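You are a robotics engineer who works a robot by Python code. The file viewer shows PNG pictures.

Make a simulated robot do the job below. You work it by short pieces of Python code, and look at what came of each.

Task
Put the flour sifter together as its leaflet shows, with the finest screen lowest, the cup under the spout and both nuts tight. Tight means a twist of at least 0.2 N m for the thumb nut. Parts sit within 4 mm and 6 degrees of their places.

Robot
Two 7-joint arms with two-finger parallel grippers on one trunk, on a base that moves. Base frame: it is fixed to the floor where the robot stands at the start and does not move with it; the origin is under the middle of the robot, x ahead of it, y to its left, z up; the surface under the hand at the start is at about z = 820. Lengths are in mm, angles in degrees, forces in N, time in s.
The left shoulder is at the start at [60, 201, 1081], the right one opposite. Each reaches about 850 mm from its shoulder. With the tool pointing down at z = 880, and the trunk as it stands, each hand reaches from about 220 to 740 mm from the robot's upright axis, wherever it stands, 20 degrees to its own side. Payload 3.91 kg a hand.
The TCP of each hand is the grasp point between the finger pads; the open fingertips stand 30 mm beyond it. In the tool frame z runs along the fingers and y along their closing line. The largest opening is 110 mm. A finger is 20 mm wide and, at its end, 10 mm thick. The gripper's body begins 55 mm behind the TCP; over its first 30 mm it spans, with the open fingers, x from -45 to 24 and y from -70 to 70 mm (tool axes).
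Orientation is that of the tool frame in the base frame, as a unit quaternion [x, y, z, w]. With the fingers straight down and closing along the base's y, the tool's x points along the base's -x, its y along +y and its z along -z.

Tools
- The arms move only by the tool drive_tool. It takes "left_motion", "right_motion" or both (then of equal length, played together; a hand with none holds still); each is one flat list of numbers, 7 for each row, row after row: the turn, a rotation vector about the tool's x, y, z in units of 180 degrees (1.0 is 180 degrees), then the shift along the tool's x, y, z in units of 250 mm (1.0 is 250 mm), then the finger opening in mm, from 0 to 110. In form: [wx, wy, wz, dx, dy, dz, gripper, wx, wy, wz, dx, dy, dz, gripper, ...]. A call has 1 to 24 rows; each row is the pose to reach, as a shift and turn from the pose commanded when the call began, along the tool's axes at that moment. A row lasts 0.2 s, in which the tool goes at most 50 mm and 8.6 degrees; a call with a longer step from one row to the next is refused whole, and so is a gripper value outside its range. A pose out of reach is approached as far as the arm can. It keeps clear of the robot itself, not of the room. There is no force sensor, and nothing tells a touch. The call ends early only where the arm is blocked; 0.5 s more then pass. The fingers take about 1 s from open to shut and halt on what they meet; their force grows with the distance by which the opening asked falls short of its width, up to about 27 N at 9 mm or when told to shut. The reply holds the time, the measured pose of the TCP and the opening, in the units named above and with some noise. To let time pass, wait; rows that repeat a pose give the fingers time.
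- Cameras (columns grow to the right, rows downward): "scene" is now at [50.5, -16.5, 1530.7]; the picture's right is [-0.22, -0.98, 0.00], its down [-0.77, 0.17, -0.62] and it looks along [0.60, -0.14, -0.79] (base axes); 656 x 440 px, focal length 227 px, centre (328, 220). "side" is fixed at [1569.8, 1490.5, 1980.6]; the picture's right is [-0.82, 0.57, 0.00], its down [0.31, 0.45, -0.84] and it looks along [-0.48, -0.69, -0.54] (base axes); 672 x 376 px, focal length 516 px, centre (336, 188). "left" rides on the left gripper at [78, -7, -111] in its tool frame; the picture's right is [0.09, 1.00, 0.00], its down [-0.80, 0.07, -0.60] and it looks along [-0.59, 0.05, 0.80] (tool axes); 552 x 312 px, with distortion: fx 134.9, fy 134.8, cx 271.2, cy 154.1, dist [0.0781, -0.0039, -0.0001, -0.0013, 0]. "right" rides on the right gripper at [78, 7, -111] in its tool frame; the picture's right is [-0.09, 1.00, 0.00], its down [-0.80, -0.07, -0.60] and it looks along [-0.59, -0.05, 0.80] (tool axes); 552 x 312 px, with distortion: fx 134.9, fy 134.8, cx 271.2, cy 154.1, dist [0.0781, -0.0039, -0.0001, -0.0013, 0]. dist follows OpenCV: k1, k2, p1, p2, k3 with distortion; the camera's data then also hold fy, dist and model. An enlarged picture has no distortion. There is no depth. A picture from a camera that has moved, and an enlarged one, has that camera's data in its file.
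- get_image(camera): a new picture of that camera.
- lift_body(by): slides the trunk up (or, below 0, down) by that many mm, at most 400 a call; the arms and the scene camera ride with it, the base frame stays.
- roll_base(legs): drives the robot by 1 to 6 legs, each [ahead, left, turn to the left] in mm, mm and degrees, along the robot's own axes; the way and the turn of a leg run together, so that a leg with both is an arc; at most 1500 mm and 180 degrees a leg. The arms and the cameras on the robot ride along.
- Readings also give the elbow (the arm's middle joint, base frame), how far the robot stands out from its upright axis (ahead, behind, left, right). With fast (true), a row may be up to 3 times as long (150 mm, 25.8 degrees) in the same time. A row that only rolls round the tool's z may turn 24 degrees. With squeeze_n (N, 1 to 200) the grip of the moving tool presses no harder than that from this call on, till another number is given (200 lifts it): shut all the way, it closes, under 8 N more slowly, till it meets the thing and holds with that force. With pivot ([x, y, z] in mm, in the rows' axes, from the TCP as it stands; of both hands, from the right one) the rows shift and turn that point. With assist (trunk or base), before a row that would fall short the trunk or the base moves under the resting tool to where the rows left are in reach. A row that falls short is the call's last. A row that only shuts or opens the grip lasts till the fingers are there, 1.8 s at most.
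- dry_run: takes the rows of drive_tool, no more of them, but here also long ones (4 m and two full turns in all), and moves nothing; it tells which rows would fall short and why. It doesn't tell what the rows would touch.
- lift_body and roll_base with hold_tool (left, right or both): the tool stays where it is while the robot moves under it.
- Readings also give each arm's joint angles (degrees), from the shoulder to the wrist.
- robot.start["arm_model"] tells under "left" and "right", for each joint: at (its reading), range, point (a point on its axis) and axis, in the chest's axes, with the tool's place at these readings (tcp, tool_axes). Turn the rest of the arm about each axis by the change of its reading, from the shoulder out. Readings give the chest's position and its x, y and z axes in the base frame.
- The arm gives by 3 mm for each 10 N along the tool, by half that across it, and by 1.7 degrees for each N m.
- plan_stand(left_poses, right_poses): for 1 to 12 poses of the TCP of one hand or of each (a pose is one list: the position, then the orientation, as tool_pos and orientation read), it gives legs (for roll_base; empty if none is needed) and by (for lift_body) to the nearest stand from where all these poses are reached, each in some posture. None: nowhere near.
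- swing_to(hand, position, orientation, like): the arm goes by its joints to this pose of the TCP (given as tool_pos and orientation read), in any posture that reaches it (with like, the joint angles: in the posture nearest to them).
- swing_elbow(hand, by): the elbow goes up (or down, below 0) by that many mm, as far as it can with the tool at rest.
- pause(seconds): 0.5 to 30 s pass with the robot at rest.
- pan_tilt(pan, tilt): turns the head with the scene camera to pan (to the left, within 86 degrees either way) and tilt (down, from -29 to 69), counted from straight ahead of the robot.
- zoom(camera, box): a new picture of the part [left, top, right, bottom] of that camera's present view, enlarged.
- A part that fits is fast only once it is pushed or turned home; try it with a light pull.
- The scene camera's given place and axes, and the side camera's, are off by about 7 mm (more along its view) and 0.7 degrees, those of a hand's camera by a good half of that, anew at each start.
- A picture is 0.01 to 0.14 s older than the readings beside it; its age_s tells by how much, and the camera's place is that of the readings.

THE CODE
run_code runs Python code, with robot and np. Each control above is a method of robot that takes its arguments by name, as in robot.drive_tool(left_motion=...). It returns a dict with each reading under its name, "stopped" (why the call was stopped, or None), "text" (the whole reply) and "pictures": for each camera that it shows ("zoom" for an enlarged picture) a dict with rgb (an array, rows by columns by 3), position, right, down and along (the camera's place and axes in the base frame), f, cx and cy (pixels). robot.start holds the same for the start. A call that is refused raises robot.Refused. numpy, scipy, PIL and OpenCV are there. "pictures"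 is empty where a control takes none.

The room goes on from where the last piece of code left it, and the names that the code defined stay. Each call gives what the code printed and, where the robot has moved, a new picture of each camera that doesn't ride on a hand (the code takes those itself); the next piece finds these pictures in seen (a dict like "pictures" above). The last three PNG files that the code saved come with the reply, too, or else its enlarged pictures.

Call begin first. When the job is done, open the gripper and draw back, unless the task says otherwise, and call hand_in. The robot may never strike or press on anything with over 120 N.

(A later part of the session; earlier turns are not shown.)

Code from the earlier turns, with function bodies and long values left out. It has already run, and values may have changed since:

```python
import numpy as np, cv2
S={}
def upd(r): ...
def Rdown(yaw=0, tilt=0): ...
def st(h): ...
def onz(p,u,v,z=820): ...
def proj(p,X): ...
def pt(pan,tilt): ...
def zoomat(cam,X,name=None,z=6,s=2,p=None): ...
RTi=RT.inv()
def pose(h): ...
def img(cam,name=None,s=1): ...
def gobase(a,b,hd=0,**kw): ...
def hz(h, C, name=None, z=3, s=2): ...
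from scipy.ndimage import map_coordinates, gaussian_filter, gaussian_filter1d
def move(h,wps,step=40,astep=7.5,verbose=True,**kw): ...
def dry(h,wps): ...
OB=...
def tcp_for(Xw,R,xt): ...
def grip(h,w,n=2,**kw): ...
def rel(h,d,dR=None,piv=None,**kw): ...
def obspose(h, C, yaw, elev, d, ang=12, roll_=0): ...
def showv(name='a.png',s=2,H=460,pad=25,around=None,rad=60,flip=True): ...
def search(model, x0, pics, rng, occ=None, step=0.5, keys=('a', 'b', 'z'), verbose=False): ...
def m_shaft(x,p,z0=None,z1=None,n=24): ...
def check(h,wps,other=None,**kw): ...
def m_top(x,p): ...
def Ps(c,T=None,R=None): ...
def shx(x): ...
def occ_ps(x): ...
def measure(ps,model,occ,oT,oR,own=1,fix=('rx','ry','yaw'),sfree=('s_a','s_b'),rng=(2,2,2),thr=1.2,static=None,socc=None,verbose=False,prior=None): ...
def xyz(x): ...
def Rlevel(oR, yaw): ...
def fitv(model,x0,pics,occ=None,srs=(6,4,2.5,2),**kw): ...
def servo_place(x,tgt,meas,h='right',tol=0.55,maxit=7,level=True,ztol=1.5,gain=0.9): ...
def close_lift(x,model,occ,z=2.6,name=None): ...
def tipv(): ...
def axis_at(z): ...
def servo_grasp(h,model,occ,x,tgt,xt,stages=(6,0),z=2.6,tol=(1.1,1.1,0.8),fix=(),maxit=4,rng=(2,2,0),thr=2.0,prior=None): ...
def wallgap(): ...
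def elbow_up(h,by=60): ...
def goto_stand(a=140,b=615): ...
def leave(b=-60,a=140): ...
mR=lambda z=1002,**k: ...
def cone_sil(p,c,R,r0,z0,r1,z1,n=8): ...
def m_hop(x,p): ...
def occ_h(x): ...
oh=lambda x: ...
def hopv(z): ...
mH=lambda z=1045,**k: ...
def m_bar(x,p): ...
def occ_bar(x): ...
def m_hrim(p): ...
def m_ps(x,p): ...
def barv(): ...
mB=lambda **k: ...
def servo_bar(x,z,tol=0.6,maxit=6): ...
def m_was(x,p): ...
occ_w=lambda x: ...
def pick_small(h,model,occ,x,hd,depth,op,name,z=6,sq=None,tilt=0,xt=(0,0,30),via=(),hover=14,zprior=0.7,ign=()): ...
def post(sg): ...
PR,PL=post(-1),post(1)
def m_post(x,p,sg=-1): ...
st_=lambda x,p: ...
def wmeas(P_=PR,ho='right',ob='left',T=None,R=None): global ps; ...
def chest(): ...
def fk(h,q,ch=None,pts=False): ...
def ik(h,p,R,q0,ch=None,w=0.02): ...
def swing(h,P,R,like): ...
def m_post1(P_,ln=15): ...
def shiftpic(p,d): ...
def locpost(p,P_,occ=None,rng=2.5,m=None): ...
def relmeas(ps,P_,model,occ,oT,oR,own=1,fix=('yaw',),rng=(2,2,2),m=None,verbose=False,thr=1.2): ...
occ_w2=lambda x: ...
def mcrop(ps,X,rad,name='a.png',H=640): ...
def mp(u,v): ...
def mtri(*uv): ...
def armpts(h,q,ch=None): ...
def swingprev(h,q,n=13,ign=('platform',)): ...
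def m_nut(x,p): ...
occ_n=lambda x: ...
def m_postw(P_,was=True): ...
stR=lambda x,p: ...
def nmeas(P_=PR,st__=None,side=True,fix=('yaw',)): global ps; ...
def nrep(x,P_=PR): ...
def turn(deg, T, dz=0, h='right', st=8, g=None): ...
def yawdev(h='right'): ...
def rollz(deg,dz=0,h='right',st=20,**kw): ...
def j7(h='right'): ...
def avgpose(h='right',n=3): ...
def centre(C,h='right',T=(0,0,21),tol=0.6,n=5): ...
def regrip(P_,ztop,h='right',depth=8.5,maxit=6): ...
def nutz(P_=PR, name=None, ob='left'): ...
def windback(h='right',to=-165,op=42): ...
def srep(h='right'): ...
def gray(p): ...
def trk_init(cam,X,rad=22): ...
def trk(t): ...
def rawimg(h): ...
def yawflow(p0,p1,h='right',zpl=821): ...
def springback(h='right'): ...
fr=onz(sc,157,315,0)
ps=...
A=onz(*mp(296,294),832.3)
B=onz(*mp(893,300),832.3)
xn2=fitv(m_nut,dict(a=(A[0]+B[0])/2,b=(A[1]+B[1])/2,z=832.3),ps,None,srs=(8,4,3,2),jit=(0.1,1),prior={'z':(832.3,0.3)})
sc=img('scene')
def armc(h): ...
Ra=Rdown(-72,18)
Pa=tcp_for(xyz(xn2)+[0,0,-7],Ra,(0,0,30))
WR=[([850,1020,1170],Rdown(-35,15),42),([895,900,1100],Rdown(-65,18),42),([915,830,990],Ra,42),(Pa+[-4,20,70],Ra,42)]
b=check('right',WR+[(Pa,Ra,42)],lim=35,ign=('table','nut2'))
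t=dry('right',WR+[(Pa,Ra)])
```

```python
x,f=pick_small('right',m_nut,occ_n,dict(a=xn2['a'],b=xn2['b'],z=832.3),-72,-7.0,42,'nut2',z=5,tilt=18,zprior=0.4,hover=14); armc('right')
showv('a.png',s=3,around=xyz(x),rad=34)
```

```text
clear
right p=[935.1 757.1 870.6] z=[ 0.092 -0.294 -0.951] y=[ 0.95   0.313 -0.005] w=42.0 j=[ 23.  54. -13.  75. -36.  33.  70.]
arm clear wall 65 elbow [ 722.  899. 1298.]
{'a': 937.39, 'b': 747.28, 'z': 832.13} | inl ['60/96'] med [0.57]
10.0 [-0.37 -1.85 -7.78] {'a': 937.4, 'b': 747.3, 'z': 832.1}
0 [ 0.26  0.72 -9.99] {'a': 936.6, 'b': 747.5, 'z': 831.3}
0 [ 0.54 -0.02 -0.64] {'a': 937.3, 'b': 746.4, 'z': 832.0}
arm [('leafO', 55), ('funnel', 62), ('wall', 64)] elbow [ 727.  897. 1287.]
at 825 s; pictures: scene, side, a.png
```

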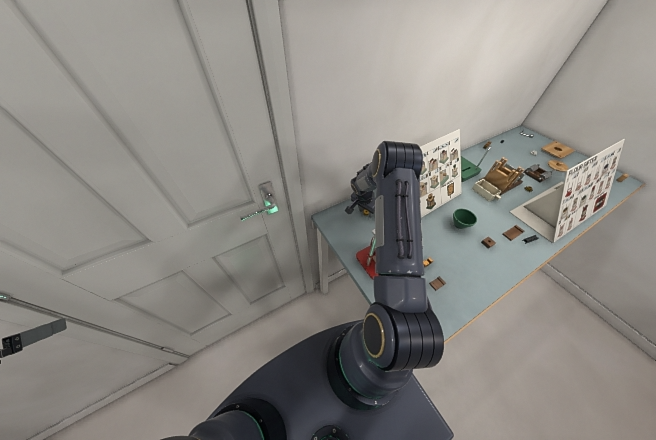

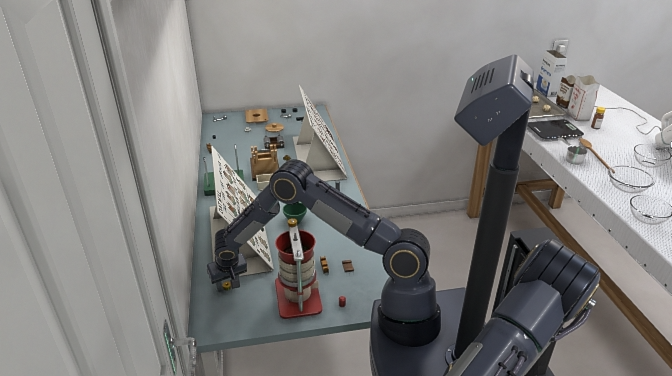

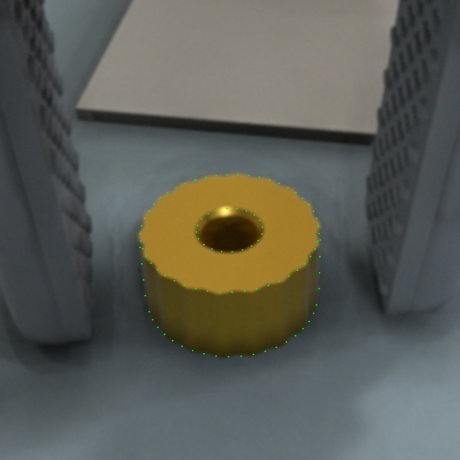

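```python
x,nT,nR=close_lift(x,m_nut,occ_n,z=5,name='nut2')
showv('a.png',s=3,around=xyz(x),rad=30)
if S['right_width']>22:
    for w in WR[::-1][:3]:
        move('right',[(w[0],w[1])])
        if armc('right')<42: break
```

```text
right width 26.3 dev [ 0.1 -0.2 -4.6]
{'a': 937.81, 'b': 746.87, 'z': 863.31, 'rx': 0.3, 'ry': -0.37} | inl ['58/96', '59/96'] med [0.56 0.22]
[-2.59560223  0.19386139 24.20310436]
right p=[929.6 775.9 921.8] z=[ 0.093 -0.295 -0.951] y=[ 0.95   0.312 -0.003] w=26.3 j=[ 18.  46. -14.  80. -35.  36.  70.]
arm [('leafO', 68), ('wall', 69), ('funnel', 86)] elbow [ 700.  912. 1340.]
right p=[912.3 832.  988.9] z=[ 0.093 -0.295 -0.951] y=[ 0.95   0.312 -0.003] w=26.3 j=[  8.  36. -16.  91. -36.  41.  76.]
arm [('wall', 87), ('funnel', 95), ('bar', 126)] elbow [ 667.  945. 1396.]
right p=[ 895.7  900.4 1099.3] z=[ 0.129 -0.28  -0.951] y=[ 0.905  0.426 -0.003] w=26.3 j=[ -4.  22. -14.  95. -37.  54.  74.]
arm [('wall', 108), ('postL', 173), ('funnel', 179)] elbow [ 593.  966. 1448.]
at 830 s; pictures: scene, side, a.png
```

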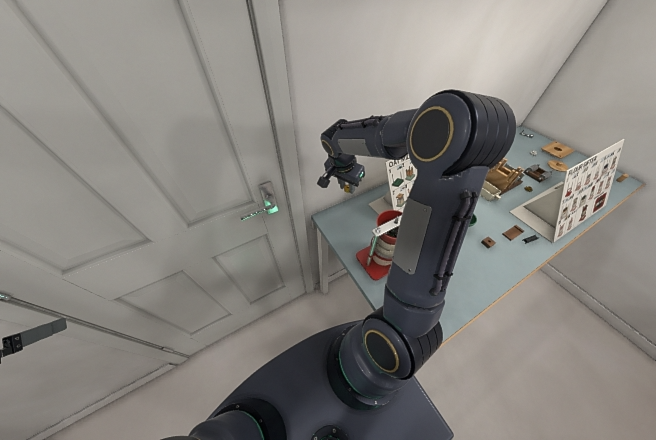

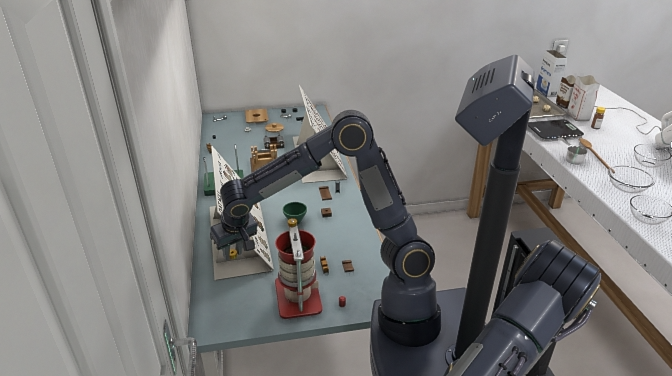

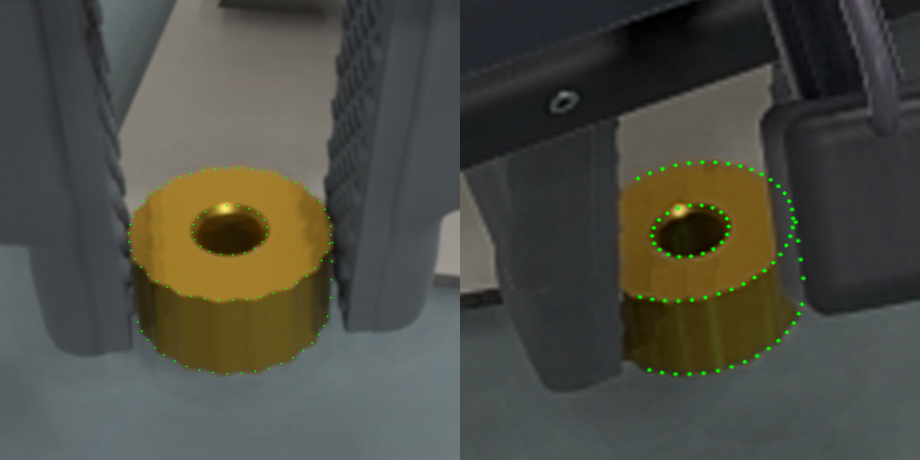

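```python
move('right',[([870,930,1180],Rdown(-40,18))]); armc('right')
gobase(340,1270)
Rn=Rlevel(nR,72+25); print(np.round(Rn.apply([0,0,1]),2))
WR=[([760,915,1170],Rdown(0,18)),(Ps(PL+[0,0,45],nT,Rn),Rn),(Ps(PL+[0,0,12.8+10],nT,Rn),Rn)]
b=check('right',WR,lim=8); t=dry('right',WR+[(Ps(PL+[0,0,0],nT,Rn),Rn)]); print(t)
if b or 'every' not in t: raise SystemExit
move('right',WR); armc('right')
for yaw in(-55,-65,-75):
    Po,Ro=obspose('left',PL+[0,0,-2],yaw,0,300,ang=6)
    WL=[([700,1450,1200],Rdown(-40,50),110),(Po+[-10,130,30],Rdown(yaw+5,70),110),(Po,Ro,110)]
    print(yaw,np.round(Po),check('left',WL,lim=25,pr=False),dry('left',WL)[:150])
print(st('left'))
```

```text
right p=[ 870.6  928.5 1180.4] z=[ 0.239 -0.201 -0.95 ] y=[ 0.638  0.77  -0.002] w=26.3 j=[ -5.   9.  -8.  97. -34.  61.  48.]
arm [('wall', 148), ('postL', 222), ('bar', 233)] elbow [ 520.  956. 1461.]
base [ 337.2 1271.1    0. ] None [501.0, 287.0, 468.0, 385.0]
[ 0.28  0.12 -0.95]
clear
every row is in reach
right p=[ 711.4  894.2 1108.4] z=[ 0.278  0.125 -0.953] y=[-0.429  0.903 -0.007] w=26.3 j=[ 10.   0. -17. 113.  -4.  47. -54.]
arm [('shaft', 125), ('postL', 129), ('bar', 143)] elbow [ 398.  952. 1464.]
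-55 [ 623. 1053. 1128.] {} every row is in reach
-65 [ 651. 1068. 1128.] {} every row is in reach
-75 [ 681. 1077. 1128.] {} every row is in reach
left p=[ 712.7 1648.3 1188.9] z=[ 0.555 -0.152 -0.818] y=[ 0.256  0.967 -0.005] w=109.9 j=[ 53. -13.  17. 113.  22.  47. -66.]
at 835 s; pictures: scene, side
```

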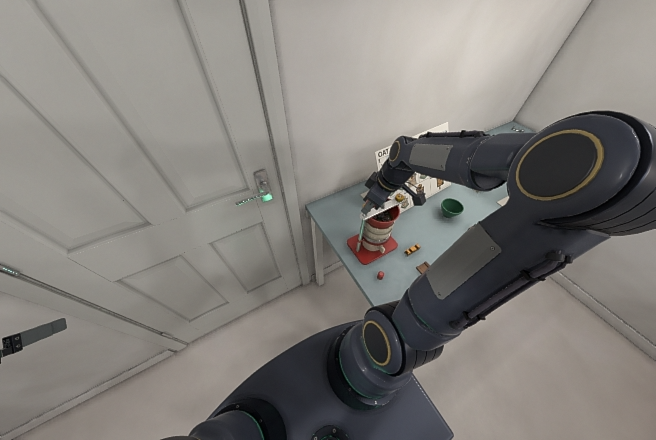

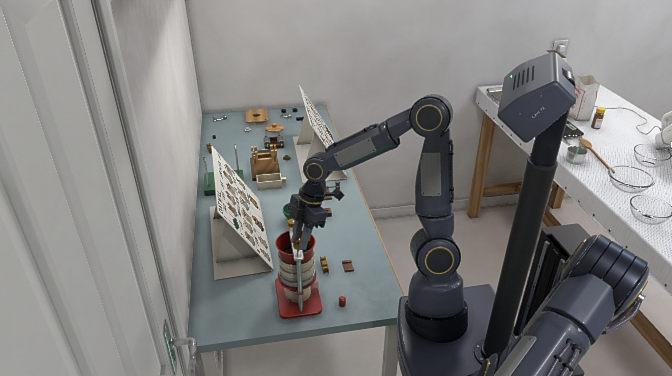

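```python
yaw=-65; Po,Ro=obspose('left',PL+[0,0,-2],yaw,0,300,ang=6)
WL=[([700,1450,1200],Rdown(-40,50),110),(Po+[-10,130,30],Rdown(yaw+5,70),110),(Po,Ro,110)]
for w in WL:
    move('left',[w])
    if armc('left')<60: raise SystemExit
upd(robot.pause(seconds=0.5))
stL=lambda x,p:m_postw(PL)(x,p)+m_top(x,p)[0:2]+m_top(x,p)[5:7]+m_hrim(p)+m_shaft(shx(x),p,z0=-22,n=8)
ps=[hz('left',PL+[0,0,4],z=5),hz('right',PL+[0,0,6],z=3.5),zoomat('side',PL,z=6)]
x=measure(ps,m_nut,occ_n,nT,nR,fix=('yaw',),rng=(2,2,2),verbose=True,static=stL,socc=lambda x:occ_ps(x)+[OB['bar']])
nrep(x,PL); showv('a.png',s=3,around=PL+[0,0,4],rad=30)
```

```text
left p=[ 702.5 1450.3 1200.2] z=[ 0.589 -0.489 -0.643] y=[0.641 0.768 0.004] w=109.9 j=[ 31. -20.  21. 131.  43.  40. -83.]
arm [('wall', 363), ('table', 559), ('bar', 592)] elbow [ 300. 1523. 1465.]
left p=[ 641.7 1201.8 1156. ] z=[ 0.467 -0.813 -0.347] y=[ 0.867  0.498 -0.001] w=109.9 j=[ -64.   14.  -26.  145.  152.   34. -172.]
arm [('bar', 394), ('postL', 399), ('wall', 408)] elbow [ 434. 1513. 1480.]
OFF by [-1.5 11.5  0.2] ['left hand out of reach, approached as far as the arm can: row 4 (row 4: joint 5 at its end (1 is at the shoulder); short by 9.0 mm and 1.0 degrees)']
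left p=[ 649.5 1079.3 1128.1] z=[ 0.428 -0.896 -0.122] y=[ 0.902  0.431 -0.   ] w=109.9 j=[ -88.   54.  -42.  132.  164.   69. -154.]
arm [('bar', 272), ('postL', 279), ('funnel', 299)] elbow [ 410. 1281. 1423.]
{'a': 720.64, 'b': 897.9, 'z': 1087.18, 'rx': 0.27, 'ry': 0.54, 'yaw': np.float64(97.2), 's_a': 720.3, 's_b': 830.78} | inl ['117/222', '116/286', '129/286'] med [0.23 0.42 0.15]
nut bottom-tip [-0.65 -2.5  10.48] rot [0.3 0.5] kin-fit [ 0.  -0.   0.1] dev [ 1.2 -3.4 -0.7] w 26.3 j7 -53.1
at 843 s; pictures: scene, side, a.png
```

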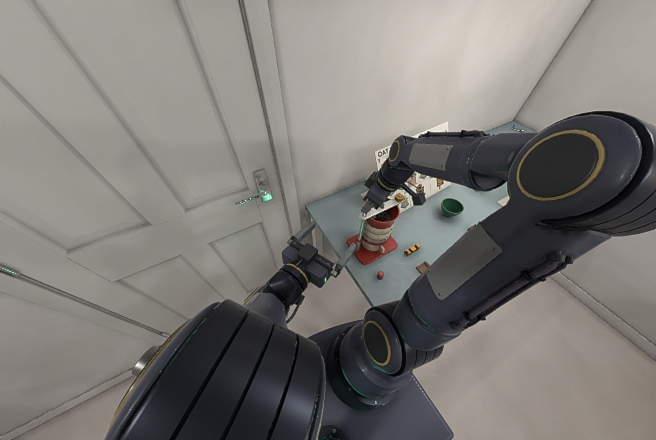

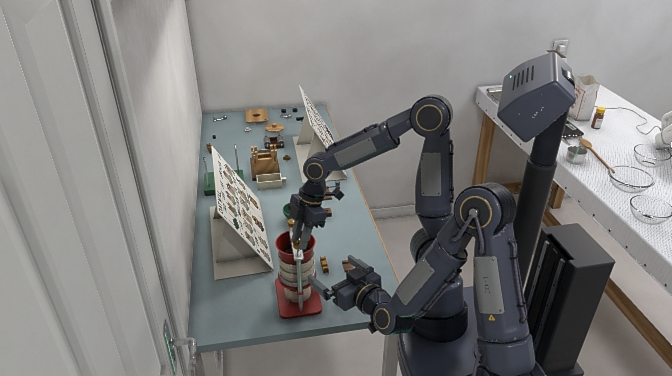

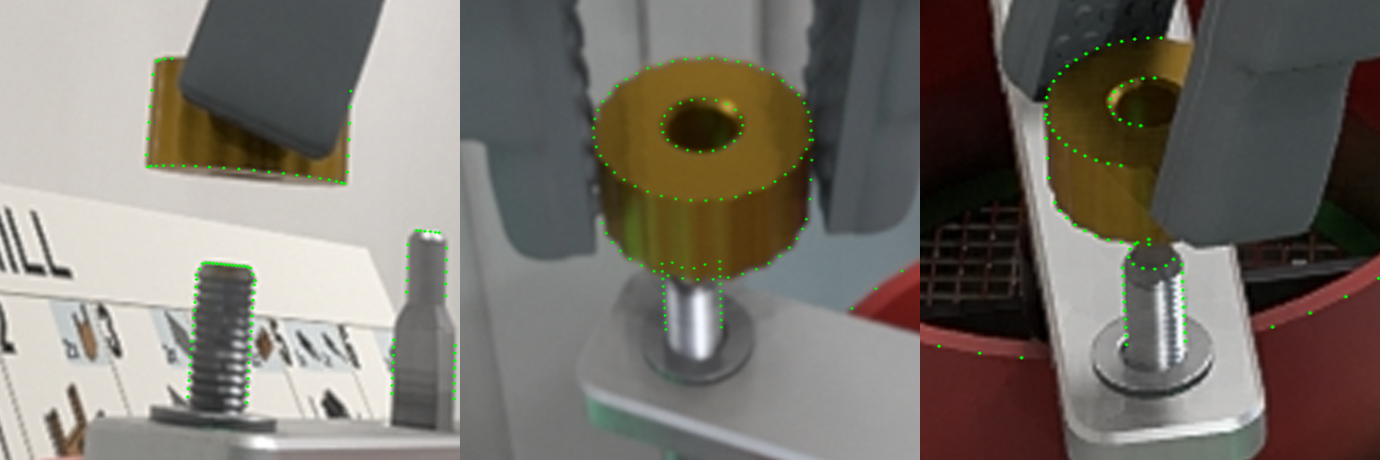

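```python
nm=lambda:nmeas(PL,stL)
x=servo_place(x,PL+[0,0,12.8+2.0],nm,tol=0.55,level=False,ztol=1.0,maxit=9,gain=0.75)
e=xyz(x)-PL
if np.abs(e[:2]).max()<0.7:
    for i in range(6):
        e=xyz(x)-PL; z0=x['z']
        if e[2]-12.8<-11.3: break
        dz=-5 if i==0 else -3
        rel('right',[-e[0]*.6,-e[1]*.6,dz],verbose=False); x=nm(); nrep(x,PL)
        if z0-x['z']<-dz-1.7: break
showv('a.png',s=3,around=PL+[0,0,-6],rad=28)
```

```text
[ 0.35  0.63 -0.1 ] rot [-5.000e-02  6.000e-01  9.721e+01] kin-fit [ 2.  -0.5 -1.6]
[-0.29  0.83 -0.12] rot [-0.33  0.2  97.18] kin-fit [ 0.5 -0.1 -0.1]
[ 1.76  1.05 -0.13] rot [-0.66 -0.12 97.23] kin-fit [-1.6 -0.8  2.1]
[-1.81 -1.01 -0.36] rot [-0.31  0.22 97.18] kin-fit [ 0.4 -0.1 -0. ]
[ 0.29 -0.19  0.83] rot [-5.100e-01  7.000e-02  9.722e+01] kin-fit [ 0.3 -0.   0.1]
nut bottom-tip [ 0.65  0.48 -2.26] rot [-0.   0.4] kin-fit [ 0.3 -0.2 -0.1] dev [ 1.4 -1.2  0.8] w 26.3 j7 -53.5
nut bottom-tip [-0.3   0.31 -3.6 ] rot [0.  0.5] kin-fit [ 0.6 -0.1 -0.1] dev [1.8 0.1 0.6] w 26.3 j7 -53.8
nut bottom-tip [ 2.77  0.7  -8.48] rot [-0.6 -0.5] kin-fit [-0.6 -0.3  0.8] dev [ 1.5 -1.2  0.7] w 26.3 j7 -54.5
nut bottom-tip [-0.84 -0.34 -9.71] rot [0.1 0. ] kin-fit [ 1.4  0.6 -1.2] dev [2.5 0.7 1.4] w 26.3 j7 -55.4
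at 849 s; pictures: scene, side, a.png
```

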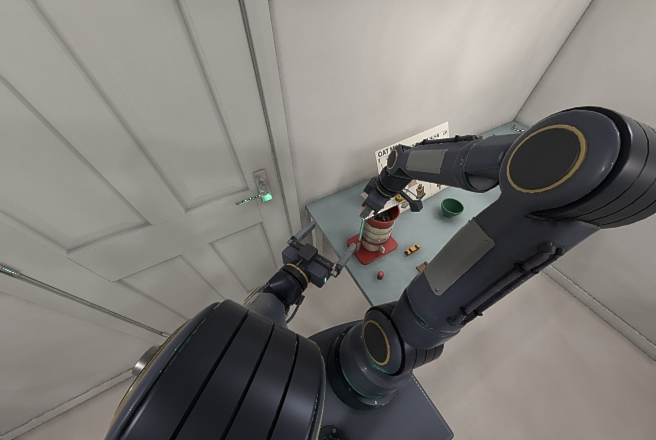

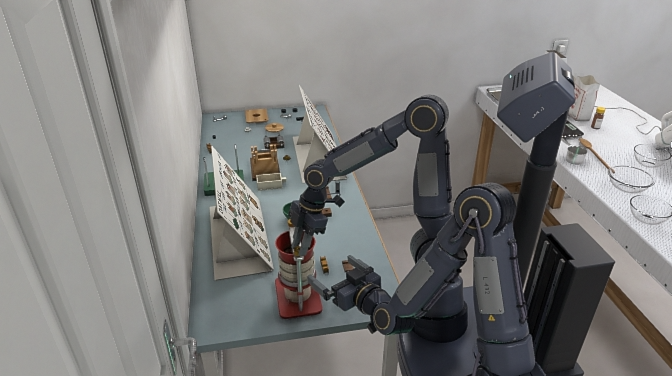

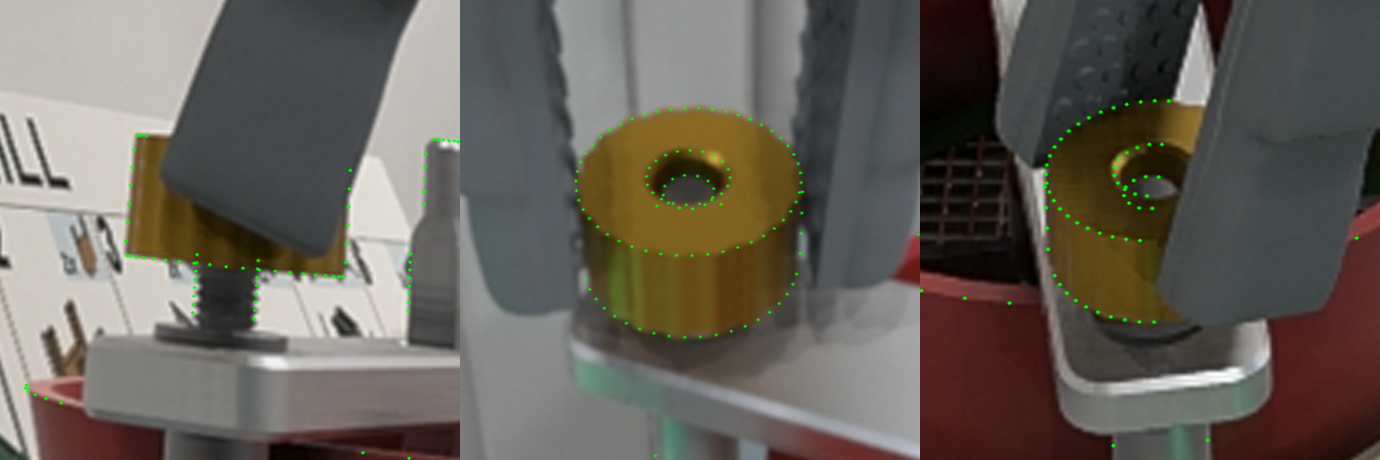

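```python
rel('right',[0.5,0.2,-3],verbose=False); p1=nutz(PL); srep()
grip('right',42,3); p2=nutz(PL)
rel('right',[0,0,25],verbose=False); p3=nutz(PL)
mcrop([p1,p2,p3],PL+[0,0,-8],26,H=460)
```

```text
[ 712.   897.  1085.8] dev [0.8 0.7 1.7] [-0.11 -0.39 -0.25] j7 -55.9 w 26.3
right width 42.0 dev [ 0.6 -0.2 -0.9]
at 851 s; pictures: scene, side, a.png
```

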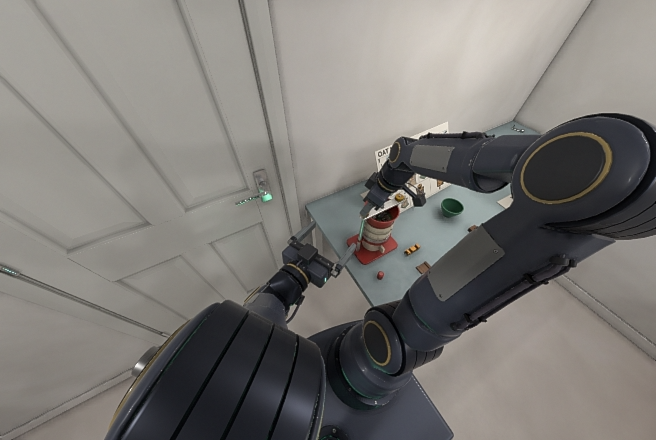

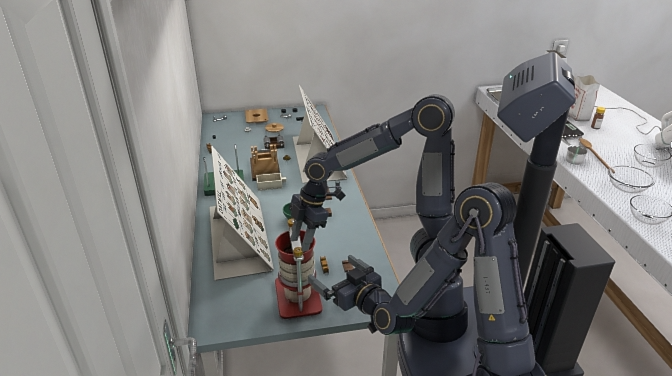

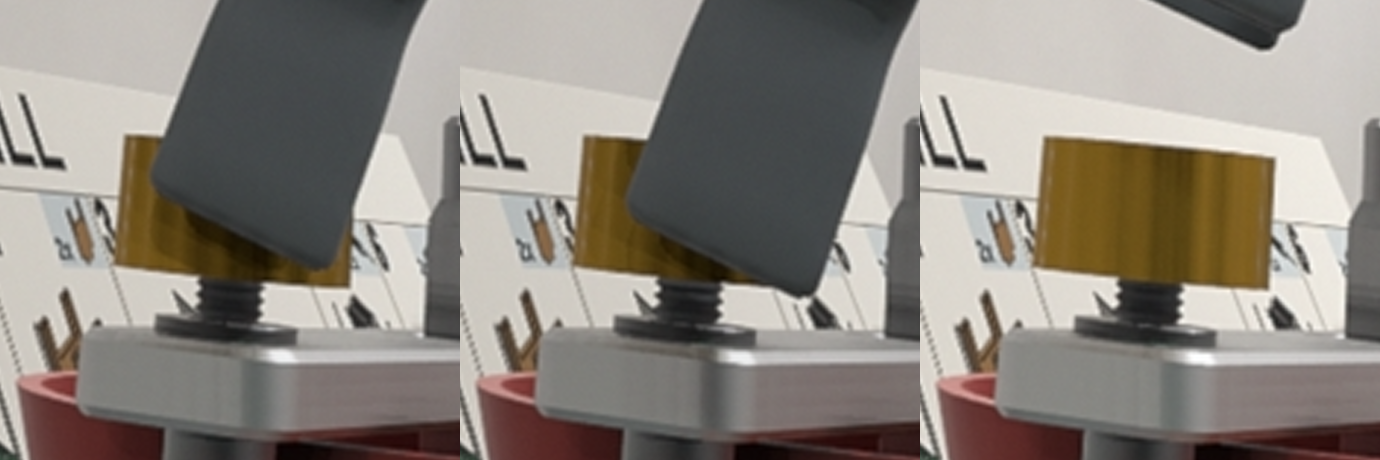

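```python
Rv=Rdown(25); move('right',[(PL+[0,0,0.8+21.5+20],Rv,42)]); armc('right')
Wc=[(PL+[0,0,18],Rdown(y_),42) for y_ in(25,115,205,295,385)]
print(check('right',Wc,lim=25,ign=('bar','postL')))
rollz(-(j7()+165),st=22)
if j7()>-157: rollz(-(j7()+165),st=22)
print(st('right')); rel('right',[0,0,-18],verbose=False)
x=regrip(PL,1064.6); seq=[nutz(PL)]; srep(); TK=trk_init('side',[721,900,835],30)
rel('right',[0,0,-1.5],verbose=False); srep()
for k in range(2):
    rollz(160,-0.7,st=12.5); seq.append(nutz(PL)); srep(); print(trk(TK))
mcrop(seq,PL+[0,0,-10],26,H=460)
```

```text
right p=[ 721.7  898.7 1106. ] z=[-0.002  0.004 -1.   ] y=[-0.429  0.903  0.004] w=42.0 j=[  5.   9. -14. 104. -19.  62. -36.]
arm [('postL', 125), ('shaft', 128), ('bar', 143)] elbow [ 452.  948. 1459.]
{('finger', 'funnel'): (14.9, [721.0, 900.0, 1082.0])}
{('finger', 'funnel'): (14.9, [721.0, 900.0, 1082.0])}
right p=[ 721.1  899.5 1106.3] z=[ 0.     0.002 -1.   ] y=[-0.43  -0.903 -0.002] w=42.0 j=[  15.    8.   -3.  105.  -21.   62. -163.]
0 [-0.56  1.01 -2.25] {'a': 723.1, 'b': 900.6, 'z': 1064.9}
0 [-0.22 -0.56  0.11] {'a': 722.4, 'b': 900.4, 'z': 1064.9}
right width 25.5 dev [ 0.3 -0.7  0.6]
[ 721.2  900.5 1086.5] dev [ 0.3 -0.7  0.6] [-0.01  0.26 -0.16] j7 -162.4 w 25.5
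[ 721.2  900.5 1086.5] dev [ 0.3 -0.7  2.1] [ 0.14  0.31 -0.16] j7 -162.4 w 25.5
[ 721.9  900.1 1085.5] dev [ 1.1 -1.2  1.8] [ 0.27 -0.31 -0.31] j7 -5.1 w 25.6
(array([-0.,  0.]), 1.0)
[ 721.6  900.  1085.1] dev [ 0.8 -1.2  2.1] [-0.11  0.01 -0.65] j7 148.0 w 25.6
(array([0.01, 0.  ]), 1.0)
at 863 s; pictures: scene, side, a.png
```

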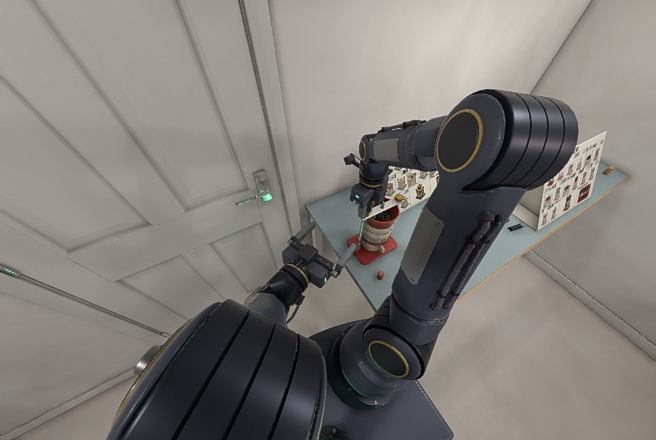

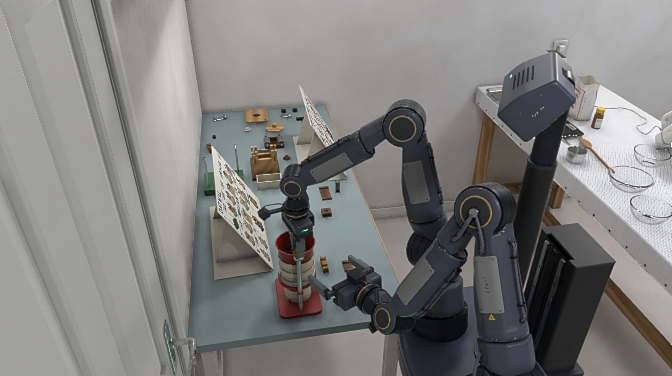

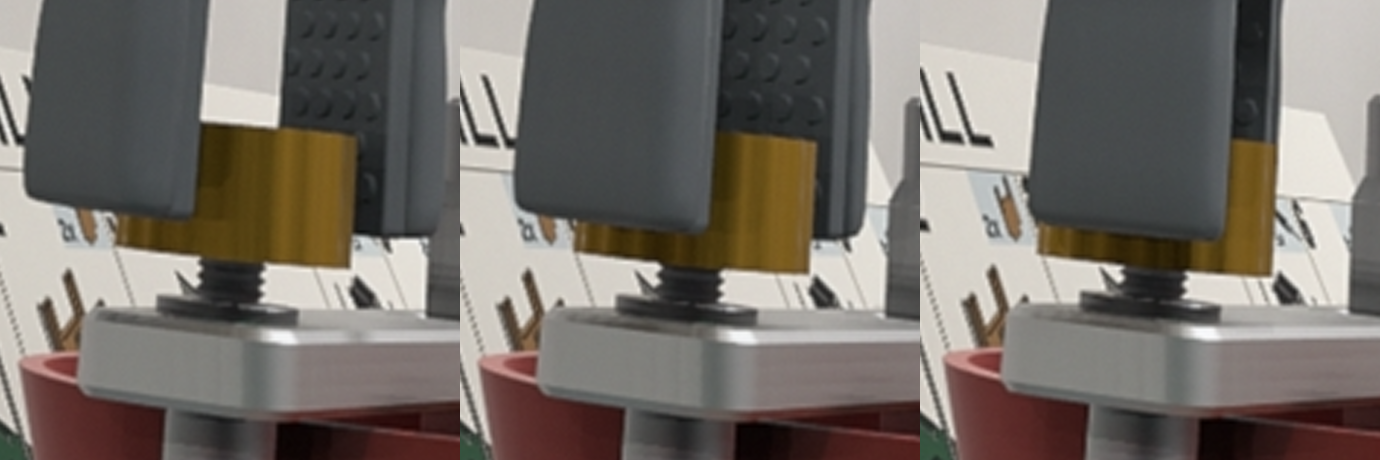

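```python
pp=springback(); ZT=1063.4; seq=[]
for s_i in range(2):
    rollz(-150,st=22); rollz(-(j7()+165),st=22)
    if j7()>-157: rollz(-(j7()+165),st=22)
    x=regrip(PL,ZT,maxit=4); srep()
    for k in range(2):
        rollz(163,-0.7,st=12.5); srep()
    seq.append(nutz(PL)); print(trk(TK)); pp=springback(); ZT-=1.36
mcrop(seq,PL+[0,0,-10],26,H=460)
```

```text
right width 42.4 dev [ 1.5  0.4 -1.9]
reading [ 0.   -0.    0.34] joints [ 0.04 -0.05  0.22] picture (world axes) (array([-0.01,  0.03, -0.51, -0.39,  1.25, -3.68]), 51, 393)
0 [ 1.16 -0.56  2.19] {'a': 723.3, 'b': 900.7, 'z': 1063.9}
0 [-0.85  0.05 -1.  ] {'a': 723.2, 'b': 901.3, 'z': 1064.1}
0 [ 0.38 -0.24  0.88] {'a': 723.4, 'b': 900.2, 'z': 1063.7}
right width 26.1 dev [ 0.7  0.4 -0.7]
[ 721.7  901.2 1083.5] dev [ 0.7  0.4 -0.7] [-0.01  0.26 -0.39] j7 -160.9 w 26.1
[ 721.9  901.1 1082.9] dev [ 0.8  0.2 -0.6] [-0.11  0.03 -0.19] j7 -1.4 w 26.1
[ 722.2  900.9 1082.8] dev [ 1.1  0.  -0. ] [-0.08  0.24 -0.  ] j7 155.2 w 26.1
(array([0.01, 0.  ]), 1.0)
right width 41.7 dev [ 0.5 -0.1 -0.7]
reading [ 0.1  -0.13 -0.47] joints [ 0.08 -0.06 -0.39] picture (world axes) (array([ 0.01, -0.06,  0.44, -0.34,  1.95, -0.95]), 26, 334)
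0 [ 0.88 -1.11  1.33] {'a': 723.7, 'b': 899.9, 'z': 1062.9}
0 [0.19 0.05 0.67] {'a': 723.7, 'b': 899.6, 'z': 1062.5}
right width 25.8 dev [-0.7 -0.8 -1.4]
[ 721.1  899.1 1082.8] dev [-0.7 -0.8 -1.4] [-0.16  0.2  -0.38] j7 -160.4 w 25.8
[ 720.8  900.  1083.7] dev [-1.   0.2  0.2] [ 0.03  0.11 -0.01] j7 -0.9 w 25.8
[ 723.1  900.5 1081.8] dev [ 1.3  0.6 -1. ] [ 0.16  0.32 -0.06] j7 155.5 w 25.9
(array([0.04, 0.01]), 1.0)
right width 42.0 dev [ 0.8 -0.7  0. ]
reading [ 0.1  -0.13 -0.  ] joints [ 0.07 -0.02  0.03] picture (world axes) (array([ 0.02,  0.14, -0.07, -0.98, -0.77,  0.12]), 58, 341)
at 893 s; pictures: scene, side, a.png
```

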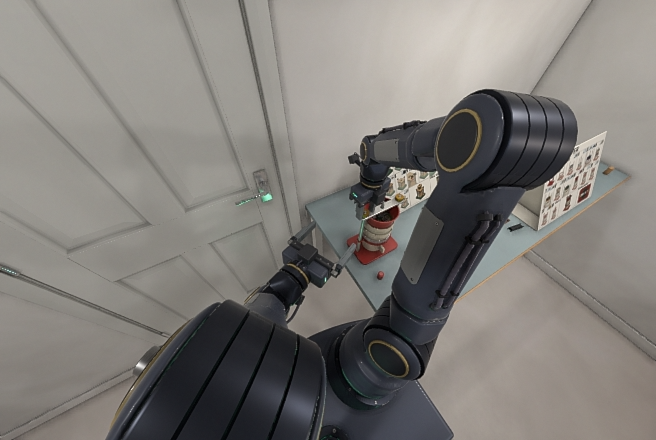

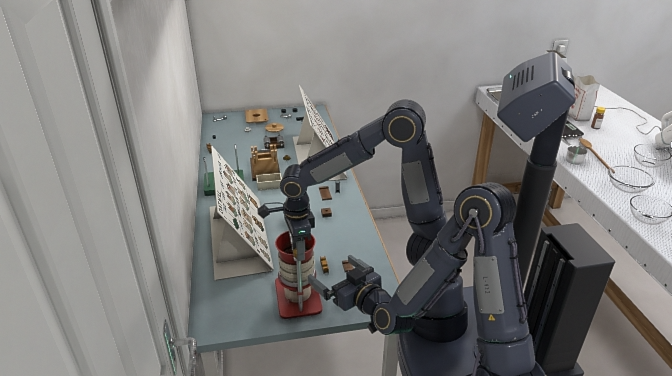

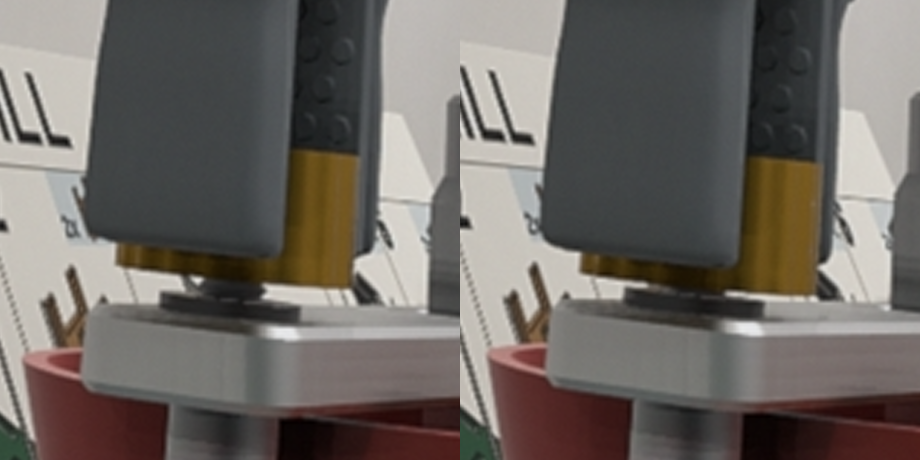

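```python
for i in range(6):
    grip('right',[50,42][i%2],3); print(np.round(yawdev(),2),S['right_joint angles'])
for i in range(3):
    upd(robot.pause(seconds=1)); print(np.round(yawdev(),2),S['right_joint angles'],np.round(pose('right')[0],1))
for i in range(3):
    grip('right',0,3); print('  shut',np.round(yawdev(),2),S['right_joint angles'])
    grip('right',42,3); print('  open',np.round(yawdev(),2),S['right_joint angles'])
```

```text
right width 50.0 dev [-0.4 -0.8 -0.4]
[ 0.26  0.19 -0.06] [-18.4, 13.7, -43.6, 106.5, -10.5, 55.7, 155.1]
right width 41.8 dev [-0.3 -0.5 -0.4]
[ 0.24  0.08 -0.06] [-18.4, 13.8, -43.6, 106.4, -10.5, 55.8, 155.1]
right width 50.0 dev [-0.1 -0.8 -0.7]
[ 0.05  0.34 -0.18] [-18.7, 13.5, -43.7, 106.8, -10.8, 55.3, 155.5]
right width 42.0 dev [ 1.3 -1.5  0.2]
[ 0.05  0.34 -0.06] [-18.5, 13.6, -43.6, 106.6, -10.7, 55.4, 155.3]
right width 49.7 dev [ 1.5 -1.1  0.3]
[ 0.13  0.1  -0.18] [-18.7, 13.7, -43.6, 106.5, -10.8, 55.6, 155.5]
right width 41.7 dev [ 0.9 -1.3  0.3]
[ 0.24  0.08 -0.18] [-18.7, 13.6, -43.7, 106.6, -10.8, 55.6, 155.4]
[ 0.24  0.08 -0.18] [-18.7, 13.6, -43.7, 106.6, -10.8, 55.6, 155.4] [ 722.8  898.6 1083.1]
[ 0.24  0.08 -0.18] [-18.7, 13.6, -43.7, 106.6, -10.8, 55.6, 155.4] [ 722.8  898.6 1083.1]
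[ 0.24  0.08 -0.18] [-18.7, 13.6, -43.7, 106.6, -10.8, 55.6, 155.4] [ 722.8  898.6 1083.1]
right width 25.9 dev [-1.2 -0.4  0.3]
  shut [ 0.13  0.1  -0.06] [-18.5, 13.8, -43.6, 106.4, -10.6, 55.8, 155.3]
right width 42.0 dev [-0.3 -0.4 -1.5]
  open [ 0.24  0.08 -0.06] [-18.5, 13.8, -43.6, 106.3, -10.5, 55.9, 155.2]
right width 25.8 dev [-0.5  0.8  0.5]
  shut [ 0.26  0.19 -0.18] [-18.5, 13.6, -43.6, 106.6, -10.6, 55.8, 155.2]
right width 41.8 dev [ 0.4 -0.9 -0.7]
  open [ 0.24  0.08 -0.18] [-18.4, 13.8, -43.6, 106.3, -10.4, 55.9, 155.1]
right width 25.9 dev [ 1.3 -0.   0.3]
  shut [ 0.11 -0.02 -0.18] [-18.6, 13.8, -43.6, 106.3, -10.6, 55.9, 155.3]
right width 41.7 dev [ 1.3 -0.6  0.4]
  open [-0.1   0.13 -0.18] [-18.8, 13.5, -43.7, 106.7, -10.9, 55.4, 155.5]
at 911 s; pictures: scene, side
```

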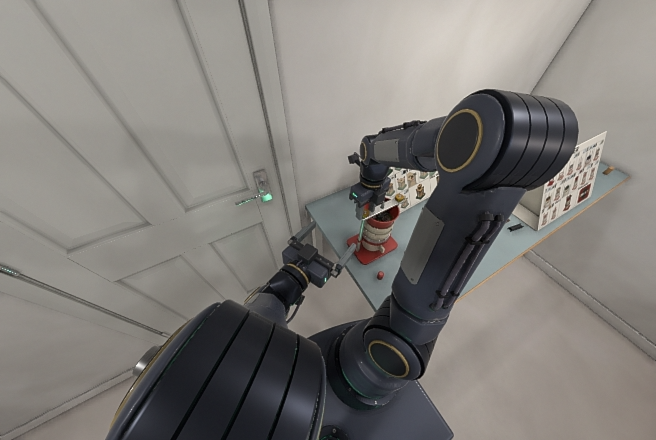

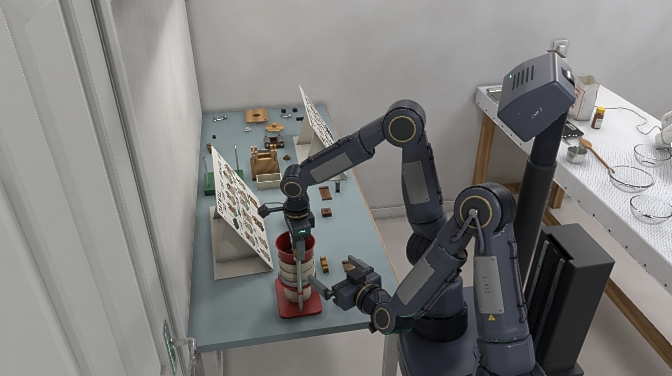

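```python
def wind(to=-165):
    if j7()-to>170: rollz(-150,st=22)
    rollz(-(j7()-to),st=22)
    if j7()>to+8: rollz(-(j7()-to),st=22)
wind(); x=regrip(PL,1061.2,maxit=4); srep()
for k in range(4):
    rollz(80,-0.33,st=12.5); srep()
seq=[nutz(PL)]; print(trk(TK)); grip('right',42,3)
wind(-130); x=regrip(PL,1060.0,maxit=4); srep(); sq=[hz('right',PL+[0,0,-4],z=5)]; YD=[]
for k in range(18):
    rollz(15,-0.05,st=7.5); srep(); d=trk(TK); sq.append(hz('right',PL+[0,0,-4],z=5)); YD.append(yawdev()[2])
    if np.abs(d[0]).max()>1.2 or (len(YD)>1 and np.mean(YD[-2:])<-0.62): break
print(d); seq.append(nutz(PL))
mcrop(seq,PL+[0,0,-10],26,H=460)
mcrop([sq[0],sq[-2],sq[-1]],PL+[0,0,-4],20,'b.png',H=460)
```

```text
0 [ 0.48 -0.25  0.55] {'a': 723.7, 'b': 899.9, 'z': 1061.3}
right width 25.6 dev [ 1.8 -0.2  0.3]
[ 723.6  899.7 1083.1] dev [ 1.8 -0.2  0.3] [ 0.25  0.26 -0.43] j7 -160.9 w 25.6
[ 722.9  899.4 1082.8] dev [ 1.1 -0.4  0.4] [ 0.15 -0.06 -0.03] j7 -82.1 w 25.5
[ 721.2  900.7 1082.1] dev [-0.6  0.9 -0. ] [ 0.25  0.05 -0.36] j7 -3.7 w 25.5
[ 721.9  900.6 1081.5] dev [ 0.1  0.7 -0.3] [ 0.06 -0.09 -0.16] j7 74.3 w 25.7
[ 722.   900.2 1081.3] dev [ 0.2  0.4 -0.2] [ 0.13  0.1  -0.32] j7 149.5 w 25.7
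(array([0.04, 0.01]), 1.0)
right width 42.5 dev [ 1.7 -0.8 -0.5]
0 [-0.27  0.45 -0.3 ] {'a': 723.0, 'b': 900.2, 'z': 1060.2}
right width 26.1 dev [ 0.4 -0.3 -0.5]
[ 722.2  899.6 1081. ] dev [ 0.4 -0.3 -0.5] [ 0.25 -0.07 -0.21] j7 -126.6 w 26.1
[ 722.3  899.5 1081. ] dev [ 0.5 -0.4 -0.4] [ 0.06 -0.25 -0.61] j7 -112.3 w 26.1
[ 722.2  899.6 1080.9] dev [ 0.4 -0.3 -0.5] [ 0.06 -0.1  -0.42] j7 -97.2 w 26.1
[ 722.2  899.6 1080.9] dev [ 0.4 -0.3 -0.4] [ 0.15 -0.06 -0.65] j7 -82.8 w 26.1
[ 722.2  899.6 1080.8] dev [ 0.4 -0.3 -0.5] [ 0.03 -0.11 -0.55] j7 -68.1 w 26.1
[ 722.1  899.6 1080.7] dev [ 0.3 -0.3 -0.5] [ 0.15 -0.21 -0.56] j7 -53.3 w 26.1
[ 722.1  899.5 1080.7] dev [ 0.3 -0.4 -0.5] [ 0.01 -0.23 -0.36] j7 -38.5 w 26.1
[ 722.2  899.7 1080.6] dev [ 0.4 -0.2 -0.5] [-0.01 -0.11 -0.56] j7 -23.9 w 26.1
[ 722.2  899.7 1080.6] dev [ 0.4 -0.2 -0.5] [-0.03 -0.11 -0.46] j7 -9.1 w 26.1
[ 722.2  899.7 1080.5] dev [ 0.4 -0.2 -0.5] [-0.04 -0.11 -0.76] j7 5.2 w 26.1
[ 722.3  899.7 1080.5] dev [ 0.5 -0.2 -0.5] [-0.15  0.21 -0.46] j7 20.1 w 26.1
[ 722.7  899.2 1080.5] dev [ 0.9 -0.7 -0.4] [-0.16 -0.03 -0.12] j7 34.9 w 26.1
[ 723.1  898.6 1080. ] dev [ 1.3 -1.3 -0.9] [ 0.    0.   -0.62] j7 49.0 w 25.8
[ 722.7  899.  1080. ] dev [ 0.9 -0.9 -0.8] [ 0.16 -0.02 -0.77] j7 63.6 w 25.5
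(array([-0., -0.]), 1.0)
at 939 s; pictures: scene, side, a.png, b.png
```

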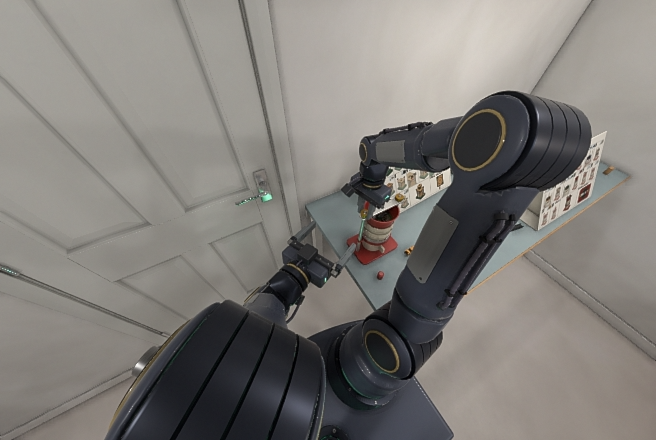

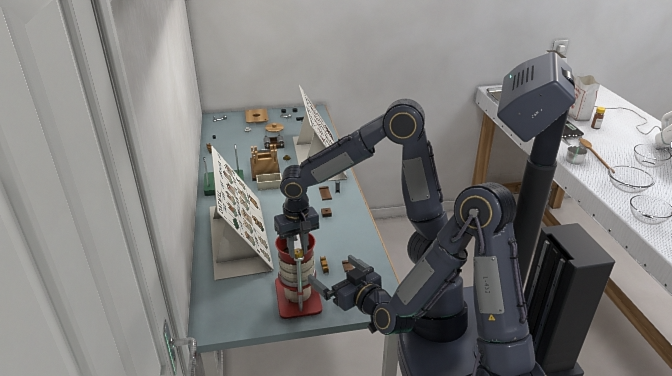

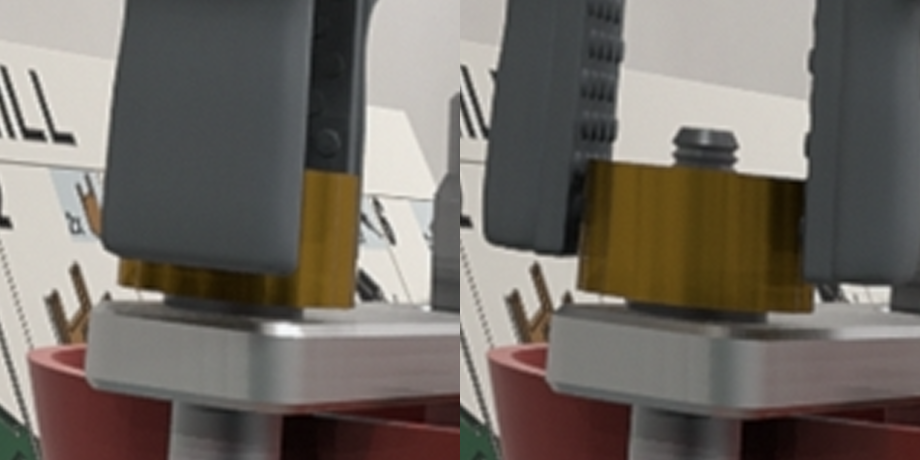

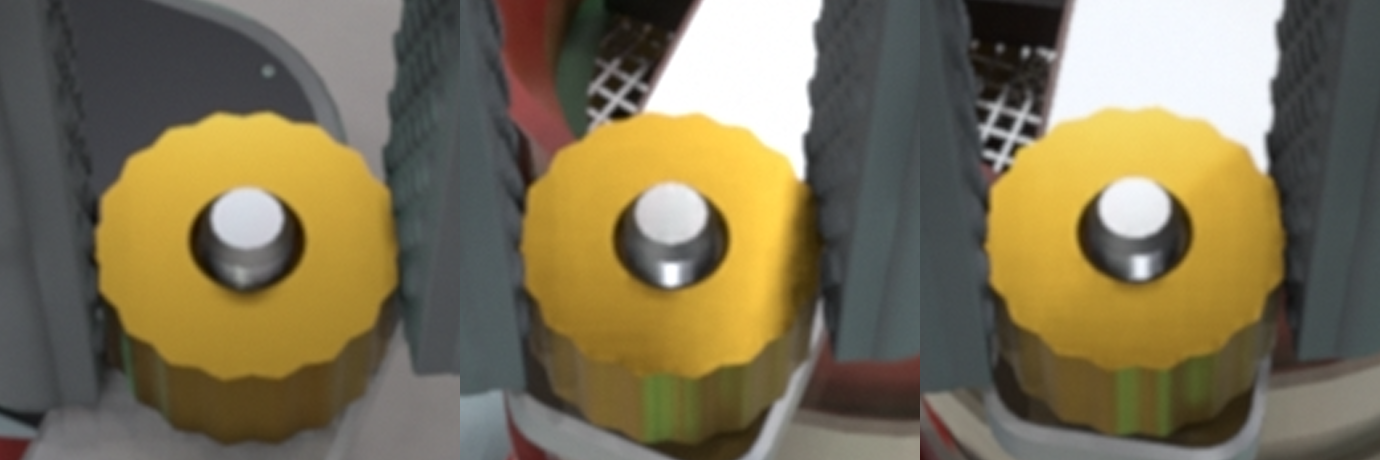

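```python
def flutes(p,P_,zt=1059.6,N=None):
    x=fitv(m_nut,search(m_nut,dict(a=P_[0]+1,b=P_[1],z=zt),[p],(3,3,0),occ_n),[p],occ_n,srs=(3,2),fix=('z',),verbose=False)
    th=np.radians(np.arange(0,360,1.0)); rr=np.arange(12.0,14.3,0.05); c=xyz(x); im=np.asarray(p['rgb']).astype(float)
    P=c+np.stack([np.cos(th)[:,None]*rr,np.sin(th)[:,None]*rr,0*th[:,None]*rr],-1); uv=proj(p,P.reshape(-1,3))
    V=np.stack([map_coordinates(im[...,k],[uv[:,1],uv[:,0]],order=1) for k in range(3)],-1).reshape(len(th),len(rr),3)
    g=(np.diff(V,axis=1)**2).sum(-1); r=(g*(rr[1:]-.025)).sum(1)/g.sum(1)
    from scipy.ndimage import uniform_filter1d
    r=np.clip(r-uniform_filter1d(r,20,mode='wrap'),-.3,.3)
    H={n:(r*np.exp(-1j*n*th)).mean() for n in range(14,25)}; n=N or max(H,key=lambda k:abs(H[k]))
    return n,round(abs(H[n]),3),round((np.degrees(np.angle(H[n]))/n)%(360/n),1)
print([flutes(p,PL) for p in sq])
```

```text
[(18, np.float64(0.097), np.float64(15.3)), (18, np.float64(0.082), np.float64(9.9)), (18, np.float64(0.077), np.float64(4.9)), (18, np.float64(0.083), np.float64(19.7)), (18, np.float64(0.085), np.float64(15.0)), (18, np.float64(0.095), np.float64(9.7)), (18, np.float64(0.073), np.float64(4.8)), (18, np.float64(0.075), np.float64(19.4)), (18, np.float64(0.084), np.float64(14.8)), (18, np.float64(0.077), np.float64(9.6)), (18, np.float64(0.079), np.float64(4.6)), (18, np.float64(0.102), np.float64(17.2)), (18, np.float64(0.057), np.float64(18.2)), (18, np.float64(0.083), np.float64(10.3))]
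at 939 s; pictures: none, as the robot has not moved
```

```python
def tighten(P_,nmax=12,step=8):
    ph=flutes(hz('right',P_+[0,0,-4],z=5),P_,N=18)[2]; still=0; log=[]
    for k in range(nmax):
        if j7()+step>166: print('wrist end'); break
        rollz(step,0,st=4); p2=flutes(hz('right',P_+[0,0,-4],z=5),P_,N=18)[2]; d=(p2-ph+5)%20-5; ph=p2; t=trk(TK)[0]
        print('nut turned',round(d,1),'twist',round(yawdev()[2],2),'w',S['right_width'],'j7',j7(),'stand',t); log.append(yawdev()[2])
        still=still+1 if d<1.5 else 0
        if still>=4 or np.abs(t).max()>1.2: break
    return log
log=tighten(PL)
```

```text
nut turned 6.0 twist -0.77 w 25.8 j7 71.3 stand [ 0.03 -0.  ]
nut turned -0.3 twist -0.7 w 25.8 j7 79.3 stand [0.03 0.  ]
nut turned -0.4 twist -0.44 w 25.8 j7 87.0 stand [0.03 0.  ]
nut turned 0.2 twist -0.65 w 25.5 j7 93.7 stand [0.04 0.  ]
nut turned 1.0 twist -0.88 w 25.7 j7 101.1 stand [0.04 0.  ]
at 943 s; pictures: scene, side, 2216_zoom.png, 2218_zoom.png, 2220_zoom.png
```

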